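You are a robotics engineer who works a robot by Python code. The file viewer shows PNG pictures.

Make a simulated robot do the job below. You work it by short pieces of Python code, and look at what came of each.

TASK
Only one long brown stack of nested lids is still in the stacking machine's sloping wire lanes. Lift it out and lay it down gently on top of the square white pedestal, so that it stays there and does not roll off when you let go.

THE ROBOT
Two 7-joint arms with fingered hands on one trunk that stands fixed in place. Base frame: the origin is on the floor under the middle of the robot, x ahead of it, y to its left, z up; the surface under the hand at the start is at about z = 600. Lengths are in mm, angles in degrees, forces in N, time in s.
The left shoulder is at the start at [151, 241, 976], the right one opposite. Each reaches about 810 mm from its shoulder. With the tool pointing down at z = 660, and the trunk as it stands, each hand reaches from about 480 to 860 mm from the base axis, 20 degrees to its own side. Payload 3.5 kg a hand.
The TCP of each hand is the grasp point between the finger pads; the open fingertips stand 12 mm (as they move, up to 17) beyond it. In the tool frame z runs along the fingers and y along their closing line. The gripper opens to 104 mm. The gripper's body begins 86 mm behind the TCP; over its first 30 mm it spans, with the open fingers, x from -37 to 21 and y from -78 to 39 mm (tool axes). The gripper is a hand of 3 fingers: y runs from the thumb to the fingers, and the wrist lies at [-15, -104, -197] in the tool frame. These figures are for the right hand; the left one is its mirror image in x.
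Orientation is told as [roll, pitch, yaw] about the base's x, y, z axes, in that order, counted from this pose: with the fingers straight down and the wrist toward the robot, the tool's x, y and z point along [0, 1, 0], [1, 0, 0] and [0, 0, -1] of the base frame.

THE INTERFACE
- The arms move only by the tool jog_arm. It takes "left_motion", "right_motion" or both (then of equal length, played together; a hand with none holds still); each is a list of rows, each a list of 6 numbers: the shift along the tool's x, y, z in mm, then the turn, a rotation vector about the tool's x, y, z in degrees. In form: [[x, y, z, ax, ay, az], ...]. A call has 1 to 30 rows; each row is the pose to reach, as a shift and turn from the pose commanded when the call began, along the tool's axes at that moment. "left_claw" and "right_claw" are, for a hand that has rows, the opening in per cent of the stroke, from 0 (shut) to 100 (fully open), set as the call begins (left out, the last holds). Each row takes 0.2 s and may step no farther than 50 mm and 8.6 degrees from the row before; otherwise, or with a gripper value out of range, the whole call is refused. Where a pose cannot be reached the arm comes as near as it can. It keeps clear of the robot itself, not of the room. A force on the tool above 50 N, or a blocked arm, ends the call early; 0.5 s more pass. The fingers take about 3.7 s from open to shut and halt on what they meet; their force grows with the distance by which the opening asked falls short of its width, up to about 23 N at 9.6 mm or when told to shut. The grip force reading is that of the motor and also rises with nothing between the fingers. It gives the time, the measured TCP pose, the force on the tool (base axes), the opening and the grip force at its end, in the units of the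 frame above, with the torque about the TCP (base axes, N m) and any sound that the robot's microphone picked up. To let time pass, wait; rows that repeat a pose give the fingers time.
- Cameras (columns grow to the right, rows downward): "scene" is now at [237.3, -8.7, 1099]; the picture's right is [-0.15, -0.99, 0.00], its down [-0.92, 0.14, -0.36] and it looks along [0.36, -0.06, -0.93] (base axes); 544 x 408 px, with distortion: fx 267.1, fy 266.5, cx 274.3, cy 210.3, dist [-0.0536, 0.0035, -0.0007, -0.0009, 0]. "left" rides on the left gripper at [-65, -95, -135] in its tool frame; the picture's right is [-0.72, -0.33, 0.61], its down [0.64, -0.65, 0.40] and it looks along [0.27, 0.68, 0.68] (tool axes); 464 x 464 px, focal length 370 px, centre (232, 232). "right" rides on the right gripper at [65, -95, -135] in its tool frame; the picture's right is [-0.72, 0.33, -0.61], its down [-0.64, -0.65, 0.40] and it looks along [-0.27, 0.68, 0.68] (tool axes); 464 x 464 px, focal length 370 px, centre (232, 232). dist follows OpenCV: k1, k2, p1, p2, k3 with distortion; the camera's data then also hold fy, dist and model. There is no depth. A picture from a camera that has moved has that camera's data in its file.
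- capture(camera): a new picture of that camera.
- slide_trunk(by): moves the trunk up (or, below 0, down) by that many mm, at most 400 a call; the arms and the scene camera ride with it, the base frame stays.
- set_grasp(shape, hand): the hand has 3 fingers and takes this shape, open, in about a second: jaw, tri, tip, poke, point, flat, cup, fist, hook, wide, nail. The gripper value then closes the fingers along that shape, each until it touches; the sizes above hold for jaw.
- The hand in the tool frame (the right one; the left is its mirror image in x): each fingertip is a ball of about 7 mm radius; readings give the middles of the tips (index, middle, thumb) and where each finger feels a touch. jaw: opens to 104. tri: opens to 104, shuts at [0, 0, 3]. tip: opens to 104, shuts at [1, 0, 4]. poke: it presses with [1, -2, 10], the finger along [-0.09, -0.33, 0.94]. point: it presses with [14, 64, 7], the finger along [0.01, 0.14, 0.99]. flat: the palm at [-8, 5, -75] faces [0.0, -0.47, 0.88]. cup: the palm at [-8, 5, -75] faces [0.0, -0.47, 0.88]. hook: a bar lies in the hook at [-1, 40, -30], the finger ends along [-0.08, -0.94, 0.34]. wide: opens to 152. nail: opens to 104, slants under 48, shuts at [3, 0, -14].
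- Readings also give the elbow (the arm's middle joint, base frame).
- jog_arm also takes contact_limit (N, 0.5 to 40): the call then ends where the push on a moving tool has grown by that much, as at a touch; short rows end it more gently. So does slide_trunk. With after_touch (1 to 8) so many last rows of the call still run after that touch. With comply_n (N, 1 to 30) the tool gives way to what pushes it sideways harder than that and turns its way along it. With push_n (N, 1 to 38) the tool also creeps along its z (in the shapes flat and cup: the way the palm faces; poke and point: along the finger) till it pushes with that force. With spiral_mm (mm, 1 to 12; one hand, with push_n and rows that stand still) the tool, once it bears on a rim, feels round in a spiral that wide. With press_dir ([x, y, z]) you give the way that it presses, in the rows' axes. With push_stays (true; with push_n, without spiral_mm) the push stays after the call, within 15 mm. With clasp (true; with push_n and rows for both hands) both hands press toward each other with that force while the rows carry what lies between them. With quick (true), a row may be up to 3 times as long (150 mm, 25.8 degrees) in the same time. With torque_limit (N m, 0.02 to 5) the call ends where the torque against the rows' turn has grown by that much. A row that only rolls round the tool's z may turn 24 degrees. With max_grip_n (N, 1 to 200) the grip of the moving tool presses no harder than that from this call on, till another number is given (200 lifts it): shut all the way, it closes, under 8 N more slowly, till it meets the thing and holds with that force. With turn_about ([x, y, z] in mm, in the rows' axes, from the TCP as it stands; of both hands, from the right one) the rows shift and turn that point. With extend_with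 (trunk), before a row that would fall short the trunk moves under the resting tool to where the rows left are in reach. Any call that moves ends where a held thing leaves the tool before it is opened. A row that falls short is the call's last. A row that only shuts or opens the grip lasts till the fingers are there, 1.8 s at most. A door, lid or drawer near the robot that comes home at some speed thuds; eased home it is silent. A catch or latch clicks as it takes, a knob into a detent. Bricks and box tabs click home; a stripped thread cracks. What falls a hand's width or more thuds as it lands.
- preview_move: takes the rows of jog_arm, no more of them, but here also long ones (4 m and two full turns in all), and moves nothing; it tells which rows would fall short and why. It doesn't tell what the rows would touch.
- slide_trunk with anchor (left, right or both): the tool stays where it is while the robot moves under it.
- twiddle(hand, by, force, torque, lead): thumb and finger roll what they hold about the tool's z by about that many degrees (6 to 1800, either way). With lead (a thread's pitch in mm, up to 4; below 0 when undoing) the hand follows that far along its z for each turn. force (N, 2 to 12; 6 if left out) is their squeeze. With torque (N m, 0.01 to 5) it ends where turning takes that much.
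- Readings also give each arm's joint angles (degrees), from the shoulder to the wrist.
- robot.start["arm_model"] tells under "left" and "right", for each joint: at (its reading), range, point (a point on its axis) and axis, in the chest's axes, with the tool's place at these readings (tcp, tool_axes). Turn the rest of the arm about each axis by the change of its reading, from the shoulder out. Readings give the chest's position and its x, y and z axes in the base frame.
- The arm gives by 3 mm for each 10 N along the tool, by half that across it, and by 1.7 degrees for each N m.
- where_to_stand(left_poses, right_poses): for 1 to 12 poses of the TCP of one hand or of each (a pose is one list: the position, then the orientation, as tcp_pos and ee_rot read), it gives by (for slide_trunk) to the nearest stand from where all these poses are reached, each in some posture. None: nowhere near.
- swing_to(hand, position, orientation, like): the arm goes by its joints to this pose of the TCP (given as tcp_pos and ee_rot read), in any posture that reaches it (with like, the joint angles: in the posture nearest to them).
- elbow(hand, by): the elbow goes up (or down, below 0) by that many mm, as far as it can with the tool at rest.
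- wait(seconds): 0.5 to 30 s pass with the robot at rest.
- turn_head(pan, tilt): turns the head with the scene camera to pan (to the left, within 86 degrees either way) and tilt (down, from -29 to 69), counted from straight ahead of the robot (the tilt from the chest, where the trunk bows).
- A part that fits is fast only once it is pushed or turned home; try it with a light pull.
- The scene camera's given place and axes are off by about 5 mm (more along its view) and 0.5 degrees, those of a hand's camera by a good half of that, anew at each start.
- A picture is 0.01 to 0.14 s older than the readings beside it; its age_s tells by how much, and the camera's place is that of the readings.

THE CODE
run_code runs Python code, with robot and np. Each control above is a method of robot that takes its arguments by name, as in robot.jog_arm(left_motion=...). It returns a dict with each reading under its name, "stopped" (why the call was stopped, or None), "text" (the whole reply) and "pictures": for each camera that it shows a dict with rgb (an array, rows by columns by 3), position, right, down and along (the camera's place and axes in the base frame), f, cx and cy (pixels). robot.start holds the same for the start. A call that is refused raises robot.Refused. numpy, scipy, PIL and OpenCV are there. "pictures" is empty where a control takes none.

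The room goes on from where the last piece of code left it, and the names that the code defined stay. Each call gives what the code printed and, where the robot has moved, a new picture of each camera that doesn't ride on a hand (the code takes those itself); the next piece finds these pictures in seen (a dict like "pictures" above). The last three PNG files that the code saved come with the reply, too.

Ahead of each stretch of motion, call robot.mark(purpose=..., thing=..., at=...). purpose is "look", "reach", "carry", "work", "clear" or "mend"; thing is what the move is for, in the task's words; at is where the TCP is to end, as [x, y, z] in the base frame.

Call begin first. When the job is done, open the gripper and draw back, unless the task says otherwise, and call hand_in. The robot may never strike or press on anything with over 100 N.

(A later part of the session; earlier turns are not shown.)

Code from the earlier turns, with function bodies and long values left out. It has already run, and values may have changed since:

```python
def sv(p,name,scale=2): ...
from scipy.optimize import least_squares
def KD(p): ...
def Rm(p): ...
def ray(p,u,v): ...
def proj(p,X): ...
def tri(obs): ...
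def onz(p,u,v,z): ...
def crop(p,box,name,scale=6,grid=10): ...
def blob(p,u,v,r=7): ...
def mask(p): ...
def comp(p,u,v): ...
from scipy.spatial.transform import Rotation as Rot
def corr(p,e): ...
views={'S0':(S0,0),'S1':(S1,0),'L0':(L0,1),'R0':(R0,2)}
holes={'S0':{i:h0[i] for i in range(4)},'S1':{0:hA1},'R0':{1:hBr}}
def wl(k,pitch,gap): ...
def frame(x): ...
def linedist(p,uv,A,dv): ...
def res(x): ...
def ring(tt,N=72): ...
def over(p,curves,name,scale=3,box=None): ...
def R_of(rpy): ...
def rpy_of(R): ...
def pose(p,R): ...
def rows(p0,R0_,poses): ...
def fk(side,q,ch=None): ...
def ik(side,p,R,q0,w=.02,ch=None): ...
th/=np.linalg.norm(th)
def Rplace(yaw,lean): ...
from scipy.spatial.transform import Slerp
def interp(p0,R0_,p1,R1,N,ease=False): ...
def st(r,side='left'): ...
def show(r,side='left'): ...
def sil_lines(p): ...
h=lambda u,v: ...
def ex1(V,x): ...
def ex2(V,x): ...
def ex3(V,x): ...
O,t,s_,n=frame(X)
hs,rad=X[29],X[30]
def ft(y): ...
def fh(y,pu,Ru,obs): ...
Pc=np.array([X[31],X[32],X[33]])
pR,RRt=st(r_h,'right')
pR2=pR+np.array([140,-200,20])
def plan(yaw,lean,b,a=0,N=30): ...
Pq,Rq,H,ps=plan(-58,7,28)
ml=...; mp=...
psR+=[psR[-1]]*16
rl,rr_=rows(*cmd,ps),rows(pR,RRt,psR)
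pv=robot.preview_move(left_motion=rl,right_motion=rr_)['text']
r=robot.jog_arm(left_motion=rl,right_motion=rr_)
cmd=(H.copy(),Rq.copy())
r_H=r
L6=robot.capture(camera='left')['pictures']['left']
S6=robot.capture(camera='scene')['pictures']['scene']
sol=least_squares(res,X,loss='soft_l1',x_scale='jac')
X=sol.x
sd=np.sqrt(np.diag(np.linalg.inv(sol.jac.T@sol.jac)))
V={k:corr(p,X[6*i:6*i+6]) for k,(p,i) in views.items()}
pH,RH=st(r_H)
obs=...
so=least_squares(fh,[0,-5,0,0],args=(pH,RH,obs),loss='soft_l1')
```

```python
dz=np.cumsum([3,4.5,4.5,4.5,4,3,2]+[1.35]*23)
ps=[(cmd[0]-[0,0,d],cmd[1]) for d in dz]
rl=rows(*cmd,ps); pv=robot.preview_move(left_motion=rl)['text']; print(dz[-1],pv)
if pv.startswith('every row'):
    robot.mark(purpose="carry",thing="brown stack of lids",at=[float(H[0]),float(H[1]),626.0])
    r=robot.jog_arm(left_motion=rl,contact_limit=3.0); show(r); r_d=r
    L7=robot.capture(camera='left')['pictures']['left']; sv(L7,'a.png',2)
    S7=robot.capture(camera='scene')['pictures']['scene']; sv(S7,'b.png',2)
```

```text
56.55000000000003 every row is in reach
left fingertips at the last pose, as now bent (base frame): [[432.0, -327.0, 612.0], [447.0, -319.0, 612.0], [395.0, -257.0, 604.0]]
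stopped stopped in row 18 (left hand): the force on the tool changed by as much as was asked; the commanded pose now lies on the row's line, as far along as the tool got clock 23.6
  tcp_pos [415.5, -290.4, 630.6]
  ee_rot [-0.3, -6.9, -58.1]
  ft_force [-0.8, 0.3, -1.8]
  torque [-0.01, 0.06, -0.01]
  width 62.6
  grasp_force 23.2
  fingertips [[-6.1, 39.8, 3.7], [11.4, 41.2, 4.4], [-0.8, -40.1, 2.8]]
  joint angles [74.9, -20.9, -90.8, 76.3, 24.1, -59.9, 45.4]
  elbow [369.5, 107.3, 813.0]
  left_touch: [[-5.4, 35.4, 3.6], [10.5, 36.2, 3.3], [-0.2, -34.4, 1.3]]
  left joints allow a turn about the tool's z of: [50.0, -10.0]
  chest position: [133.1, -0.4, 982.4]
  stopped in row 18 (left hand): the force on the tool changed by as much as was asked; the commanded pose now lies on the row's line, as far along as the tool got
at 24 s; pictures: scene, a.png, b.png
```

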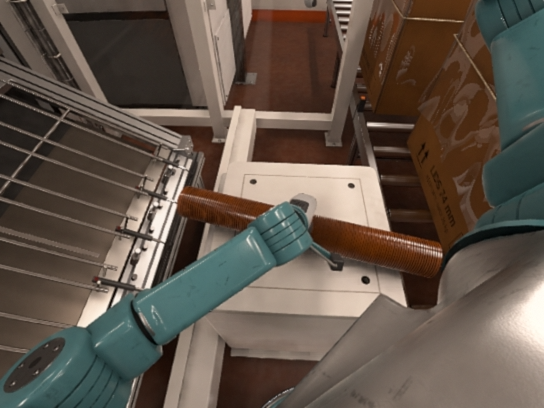

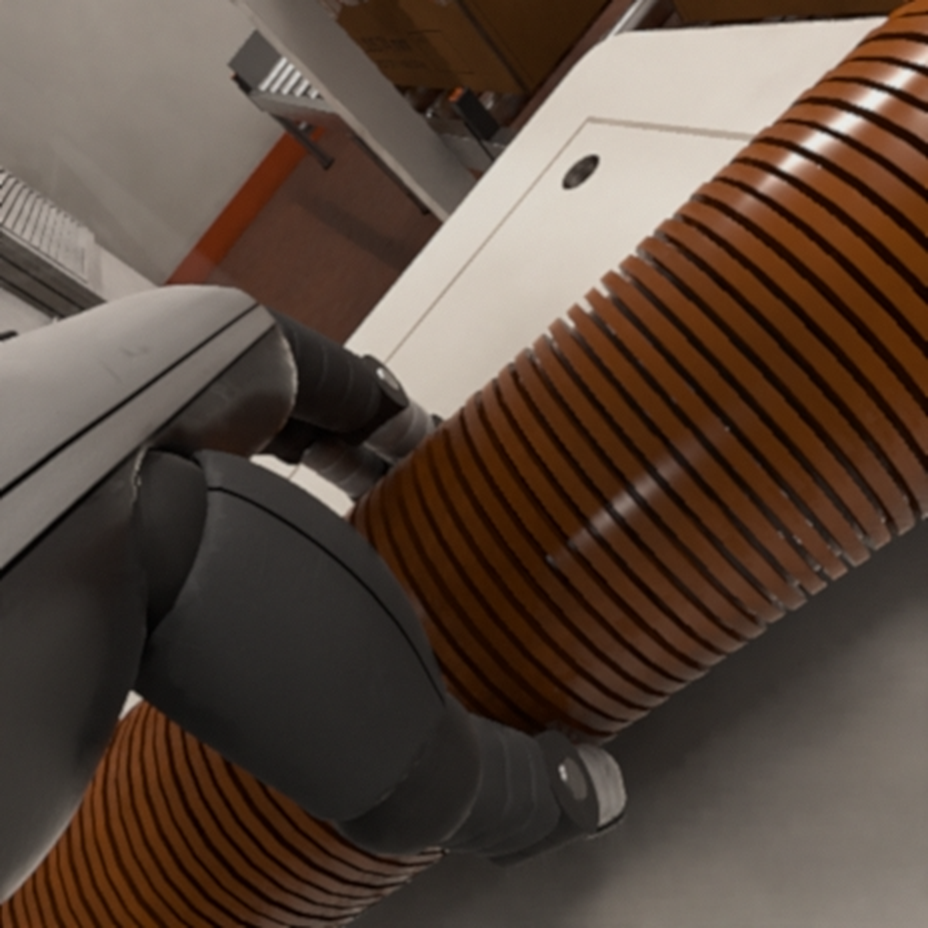

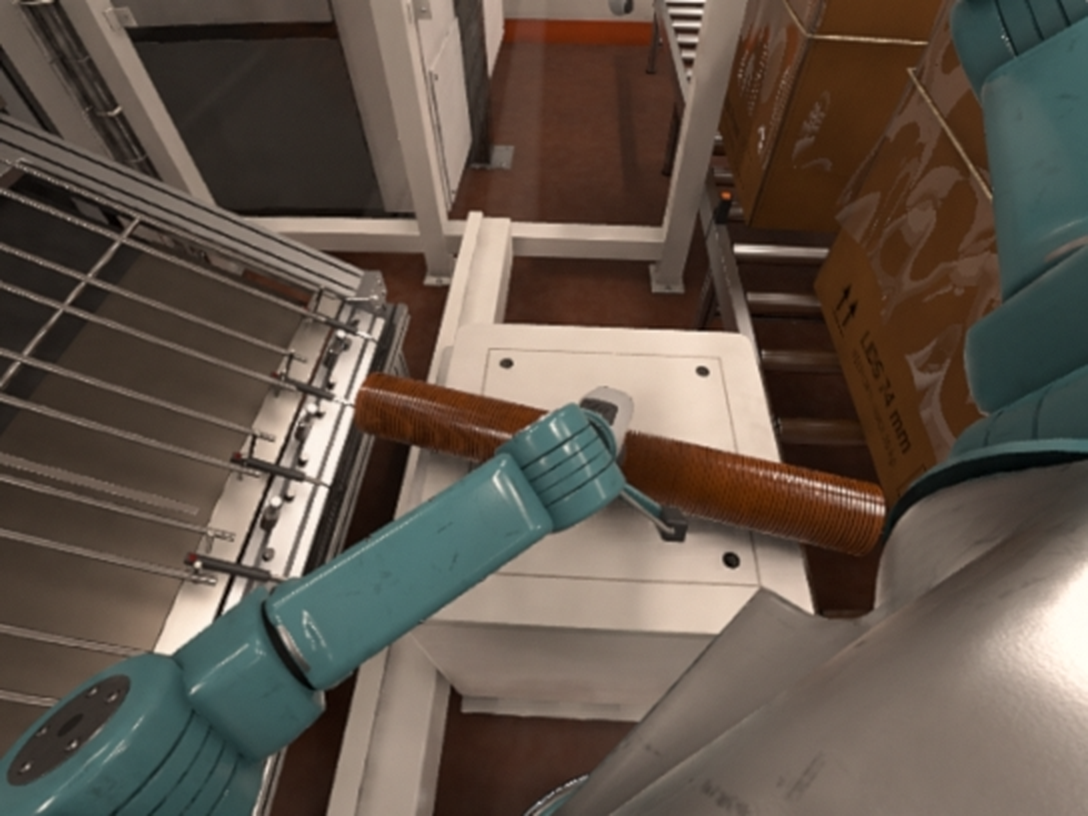

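```python
pd_,Rd=st(r_d)
robot.mark(purpose="clear",thing="brown stack of lids",at=[float(a) for a in pd_])
row=[float(a) for a in Rq.T@np.array([0,0,-.6])]+[0,0,0]
r=robot.jog_arm(left_motion=[row]*5,left_claw=60); show(r); print(r.get('left_mean force')); r_e=r
L8=robot.capture(camera='left')['pictures']['left']; sv(L8,'a.png',2)
```

```text
stopped None clock 25.1
  tcp_pos [414.1, -289.4, 630.5]
  ee_rot [-0.2, -6.9, -58.1]
  ft_force [-0.1, 0.9, -0.6]
  torque [0.0, 0.02, 0.03]
  width 65.0
  grasp_force 7.2
  fingertips [[-6.1, 41.1, 3.8], [10.8, 42.6, 4.4], [-0.8, -40.1, 2.8]]
  joint angles [74.7, -20.7, -90.9, 76.5, 24.0, -59.9, 45.5]
  elbow [369.1, 106.9, 811.4]
  left_touch: [[-5.8, 36.5, 1.6], [10.7, 36.9, 1.8], [0.4, -34.9, 2.5]]
  left joints allow a turn about the tool's z of: [50.0, -10.0]
  chest position: [133.1, -0.3, 982.5]
[-0.38, -0.38, 0.1]
at 25 s; pictures: scene, a.png
```

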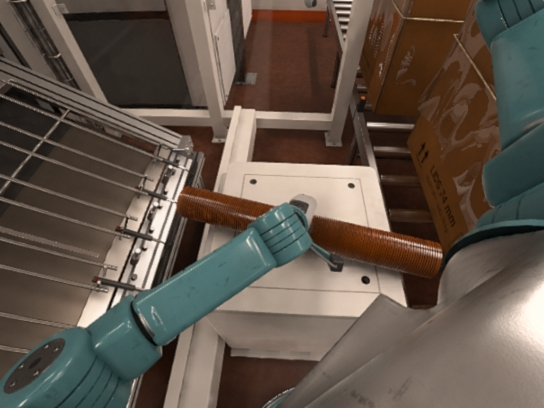

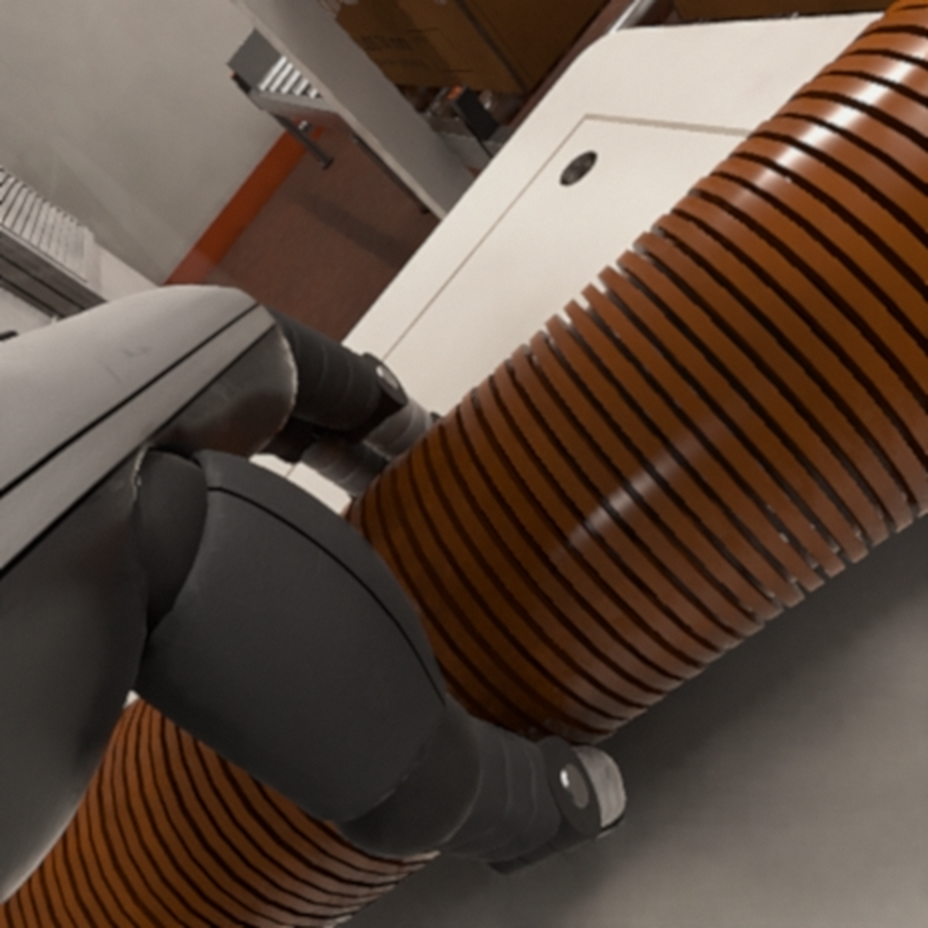

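```python
Z=[[0.]*6]
r=robot.jog_arm(left_motion=Z*2,left_claw=65); print(r['left_width'],r['left_grasp_force'],r.get('left_touch'))
r=robot.jog_arm(left_motion=Z*3,left_claw=76); show(r)
def cap(c): return robot.capture(camera=c)['pictures'][c]
def edge(p):
    a=np.asarray(p['rgb']).astype(float); m=(a[...,0]-a[...,2])/(a.sum(2)+20)>.11
    up=[];lo=[]
    for u in range(335,375): up.append(m[70:150,u].sum())
    for u in range(330,380): lo.append(m[290:400,u].sum())
    return round(np.mean(up),2),round(np.mean(lo),2)
La=cap('left'); print(edge(L8),edge(La))
r=robot.wait(seconds=1.5); Lb=cap('left'); print(edge(Lb),r.get('left_touch'),r['left_tcp_pos'],r['clock'])
sv(La,'a.png',2); sv(Lb,'b.png',2)
```

```text
69.0 0.0 [[-6.8, 35.9, 2.2], [11.0, 35.9, 2.6], [0.1, -35.9, -0.1]]
stopped None clock 26.7
  tcp_pos [414.3, -289.5, 630.9]
  ee_rot [-0.2, -6.9, -58.1]
  ft_force [0.2, 0.0, -0.2]
  torque [-0.01, -0.01, 0.0]
  width 78.9
  grasp_force 0.0
  fingertips [[-5.9, 46.6, 4.4], [10.8, 46.8, 3.9], [0.4, -48.2, 2.8]]
  joint angles [74.7, -20.7, -90.9, 76.5, 24.0, -59.9, 45.5]
  elbow [369.1, 106.9, 811.4]
  left joints allow a turn about the tool's z of: [50.0, -10.0]
  chest position: [133.1, -0.3, 982.5]
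(np.float64(63.35), np.float64(39.88)) (np.float64(62.35), np.float64(40.44))
(np.float64(62.32), np.float64(40.08)) None [414.2, -289.5, 630.9] 28.2
at 28 s; pictures: scene, a.png, b.png
```

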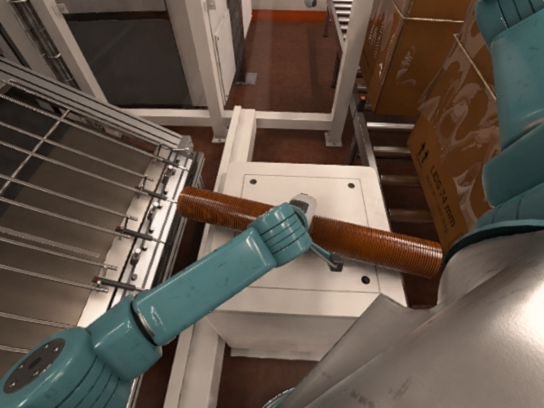

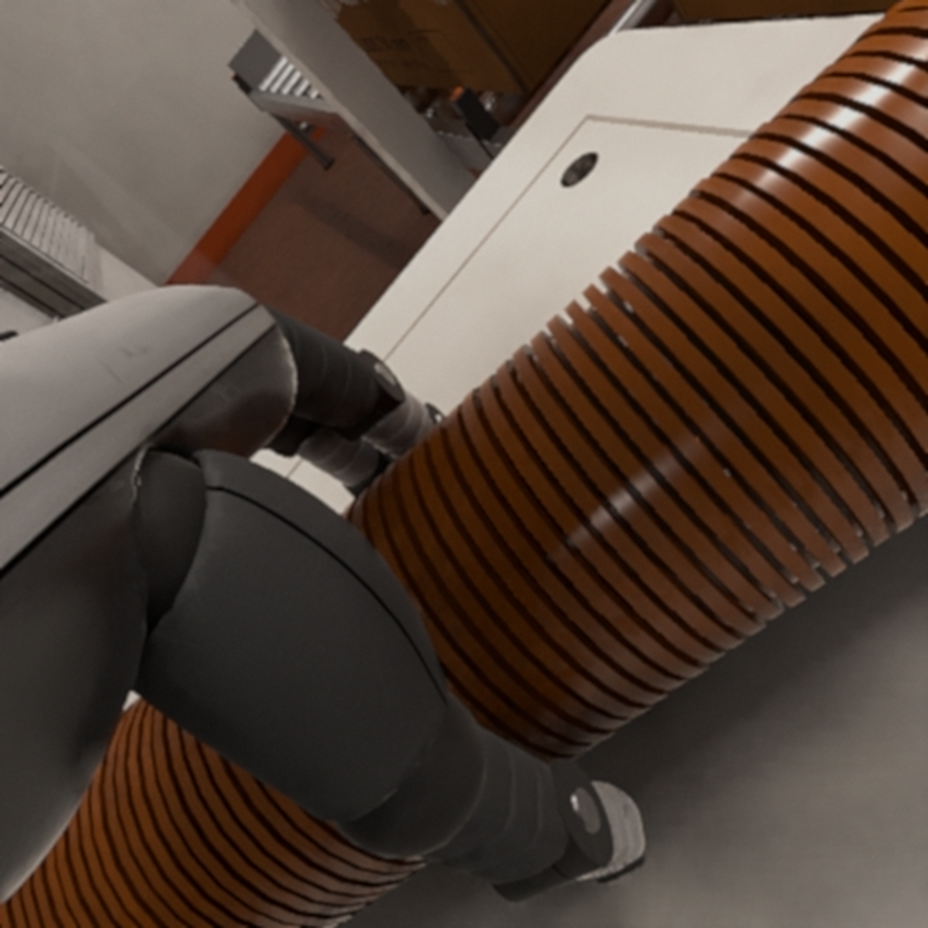

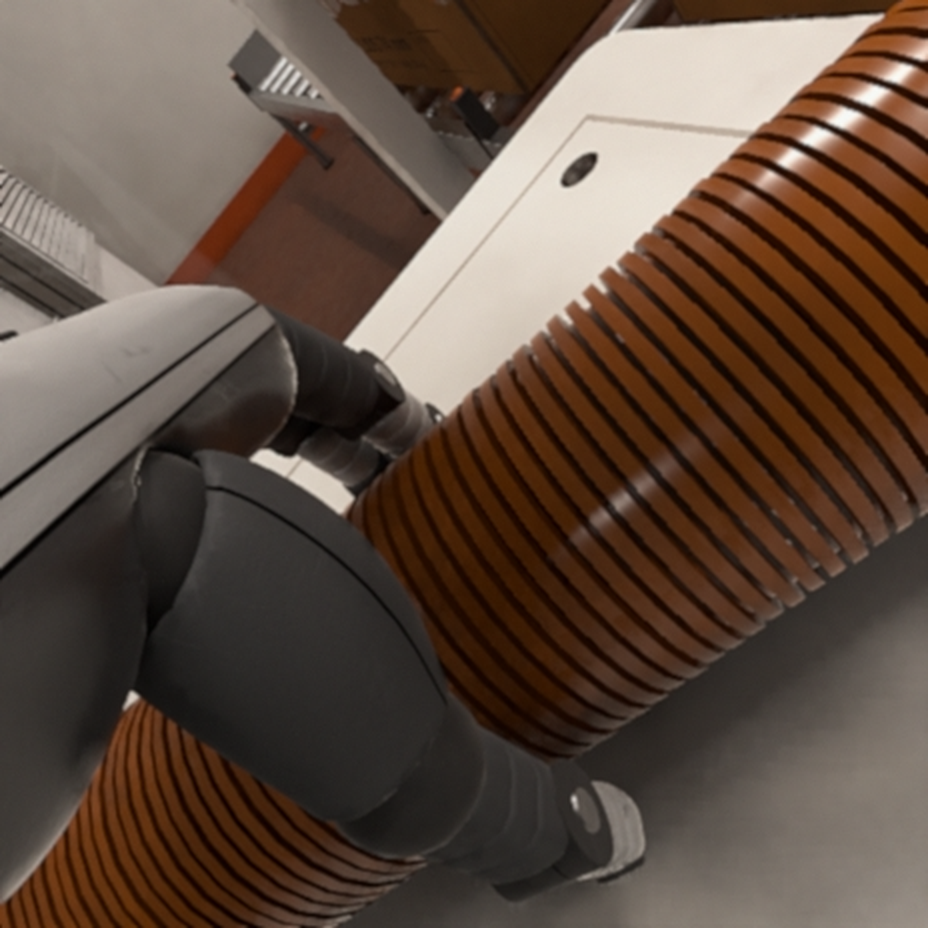

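```python
pe,Re=st(r); Sa=cap('scene')
E=pe+np.array([25,130,150])
B=[pe,pe-Re[:,2]*95,pe-Re[:,2]*130+[0,10,0],E]
ps=[]
for i in range(1,16):
    u=i/15; u=(u*u*(3-2*u))**1.4
    ps.append(((1-u)**3*B[0]+3*u*(1-u)**2*B[1]+3*u*u*(1-u)*B[2]+u**3*B[3],Re))
rl=rows(pe,Re,ps); print(np.array(rl)[:,:3])
pv=robot.preview_move(left_motion=rl)['text']; print(pv)
if pv.startswith('every row'):
    robot.mark(purpose="clear",thing="brown stack of lids",at=[float(a) for a in E])
    r=robot.jog_arm(left_motion=rl,left_claw=100); show(r)
    Sb=cap('scene'); Lc=cap('left')
    r=robot.wait(seconds=3); Sc=cap('scene'); Ld=cap('left')
    for p in (Sa,Sb,Sc):
        a=np.asarray(p['rgb']).astype(float); m=(a[...,0]-a[...,2])/(a.sum(2)+20)>.11
        w=m[195:275,345:365]; ys=np.arange(195,275)[:,None]
        print('stack row',(w*ys).sum()/w.sum(),'hole',blob(p,351.3,185.3,6))
    sv(Lc,'a.png',2); sv(Ld,'b.png',2); sv(Sc,'c.png',2)
```

```text
[[   0.     -0.     -0.63]
 [   0.     -0.01   -4.09]
 [   0.03   -0.05  -11.68]
 [   0.17   -0.23  -23.6 ]
 [   0.62   -0.76  -39.2 ]
 [   1.77   -2.02  -57.22]
 [   4.27   -4.56  -76.13]
 [   8.94   -9.05  -94.52]
 [  16.59  -16.1  -111.3 ]
 [  27.68  -25.98 -125.86]
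 [  41.94  -38.38 -137.96]
 [  58.    -52.1  -147.6 ]
 [  73.42  -65.11 -154.76]
 [  84.95  -74.75 -159.3 ]
 [  89.36  -78.43 -160.9 ]]
every row is in reach
left fingertips at the last pose, as now bent (base frame): [[460.0, -203.0, 783.0], [474.0, -194.0, 783.0], [415.0, -120.0, 772.0]]
stopped None clock 32.2
  tcp_pos [440.2, -160.0, 782.9]
  ee_rot [-0.3, -7.0, -58.1]
  ft_force [0.1, 0.0, -0.2]
  torque [-0.04, 0.01, 0.0]
  width 98.6
  grasp_force 0.1
  fingertips [[-6.2, 59.2, 3.1], [10.8, 59.9, 4.0], [0.6, -60.2, 2.7]]
  joint angles [102.2, 2.7, -84.6, 113.1, 48.2, -70.8, 55.0]
  elbow [450.0, 227.0, 927.6]
  left joints allow a turn about the tool's z of: [120.0, -80.0]
  chest position: [133.3, -0.3, 982.0]
stack row 241.2748948106592 hole (np.float64(350.8520924365962), np.float64(185.177962971305))
stack row 241.4611111111111 hole (np.float64(350.9728459576593), np.float64(185.14396547111596))
stack row 241.35893854748602 hole (np.float64(350.9702851376573), np.float64(185.14643555603183))
at 35 s; pictures: scene, a.png, b.png, c.png
```

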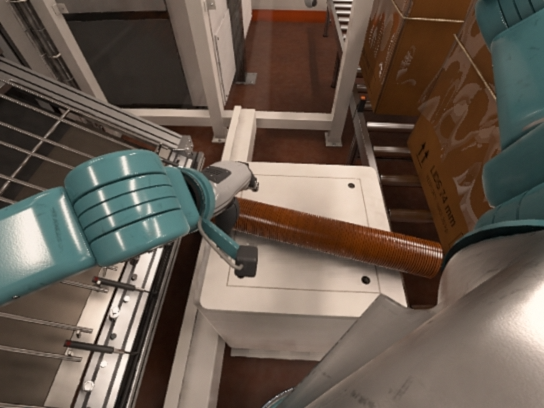

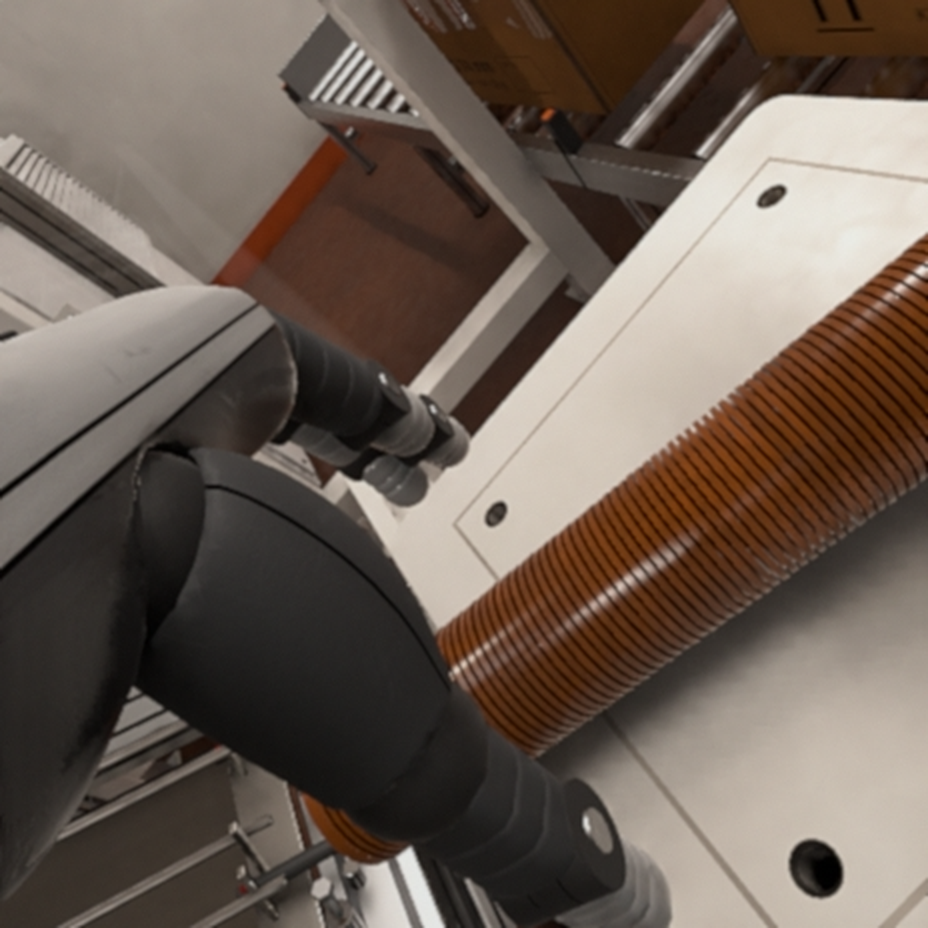

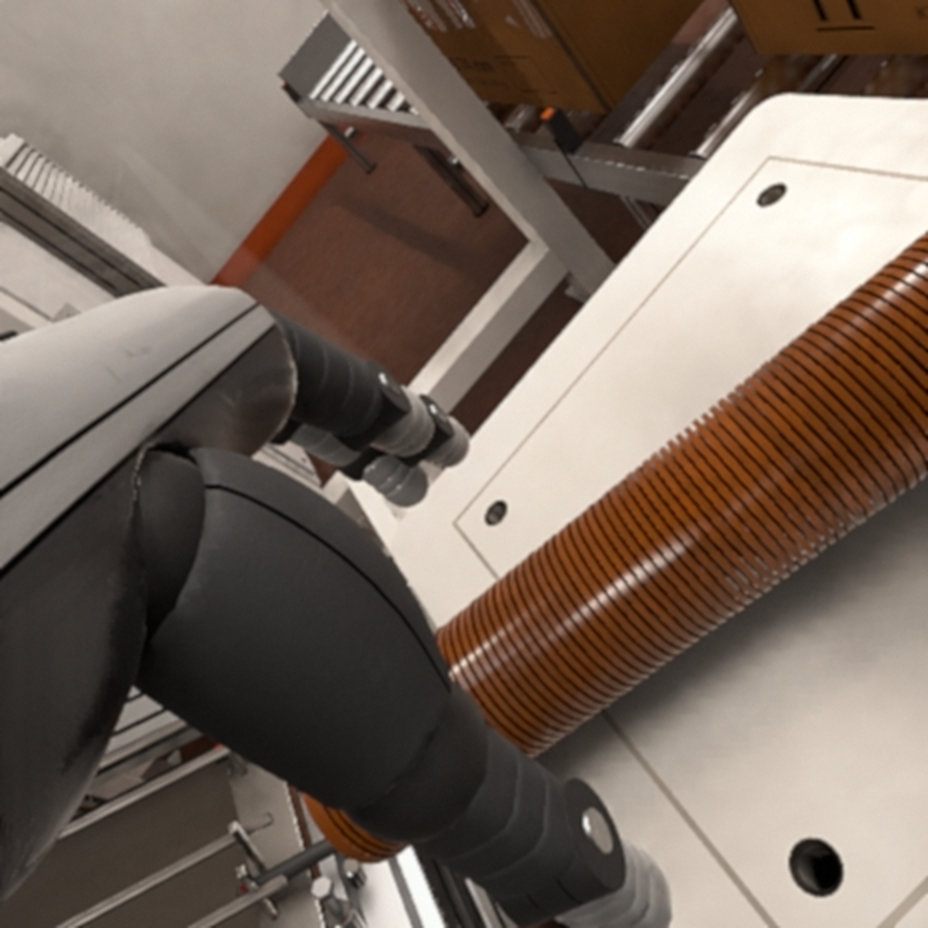

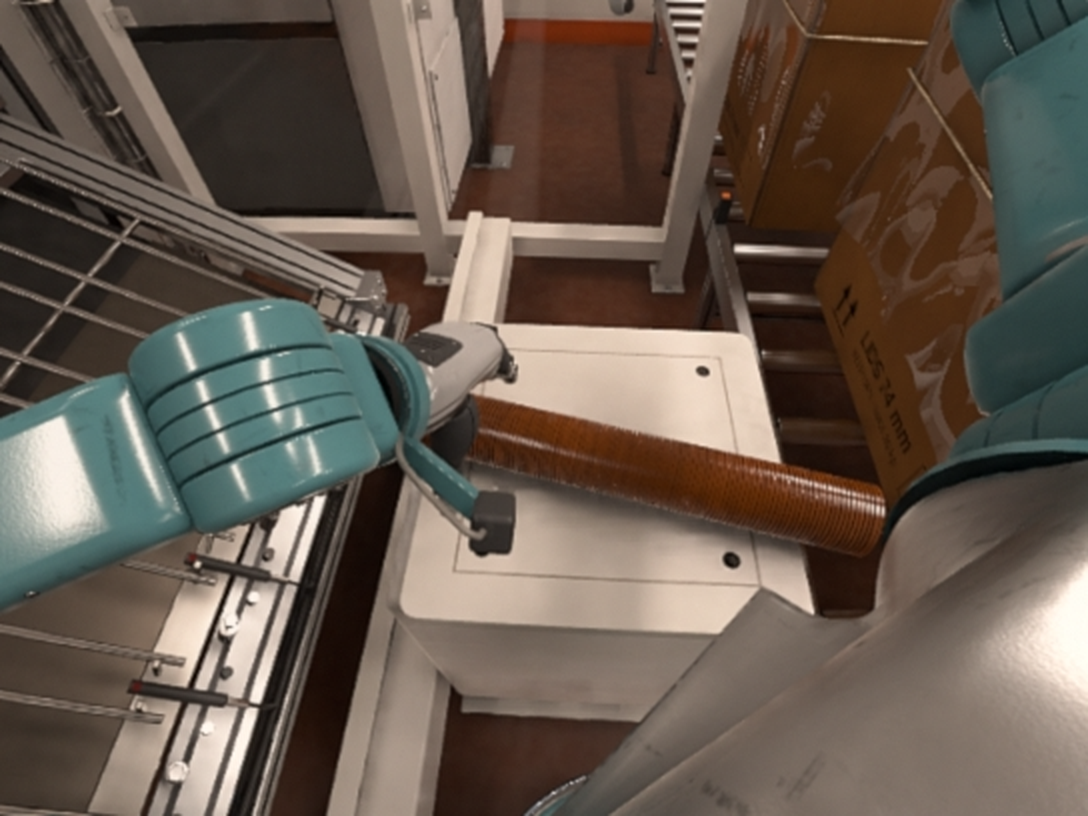

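Request:
hand_in()

```text
Handed in.
```

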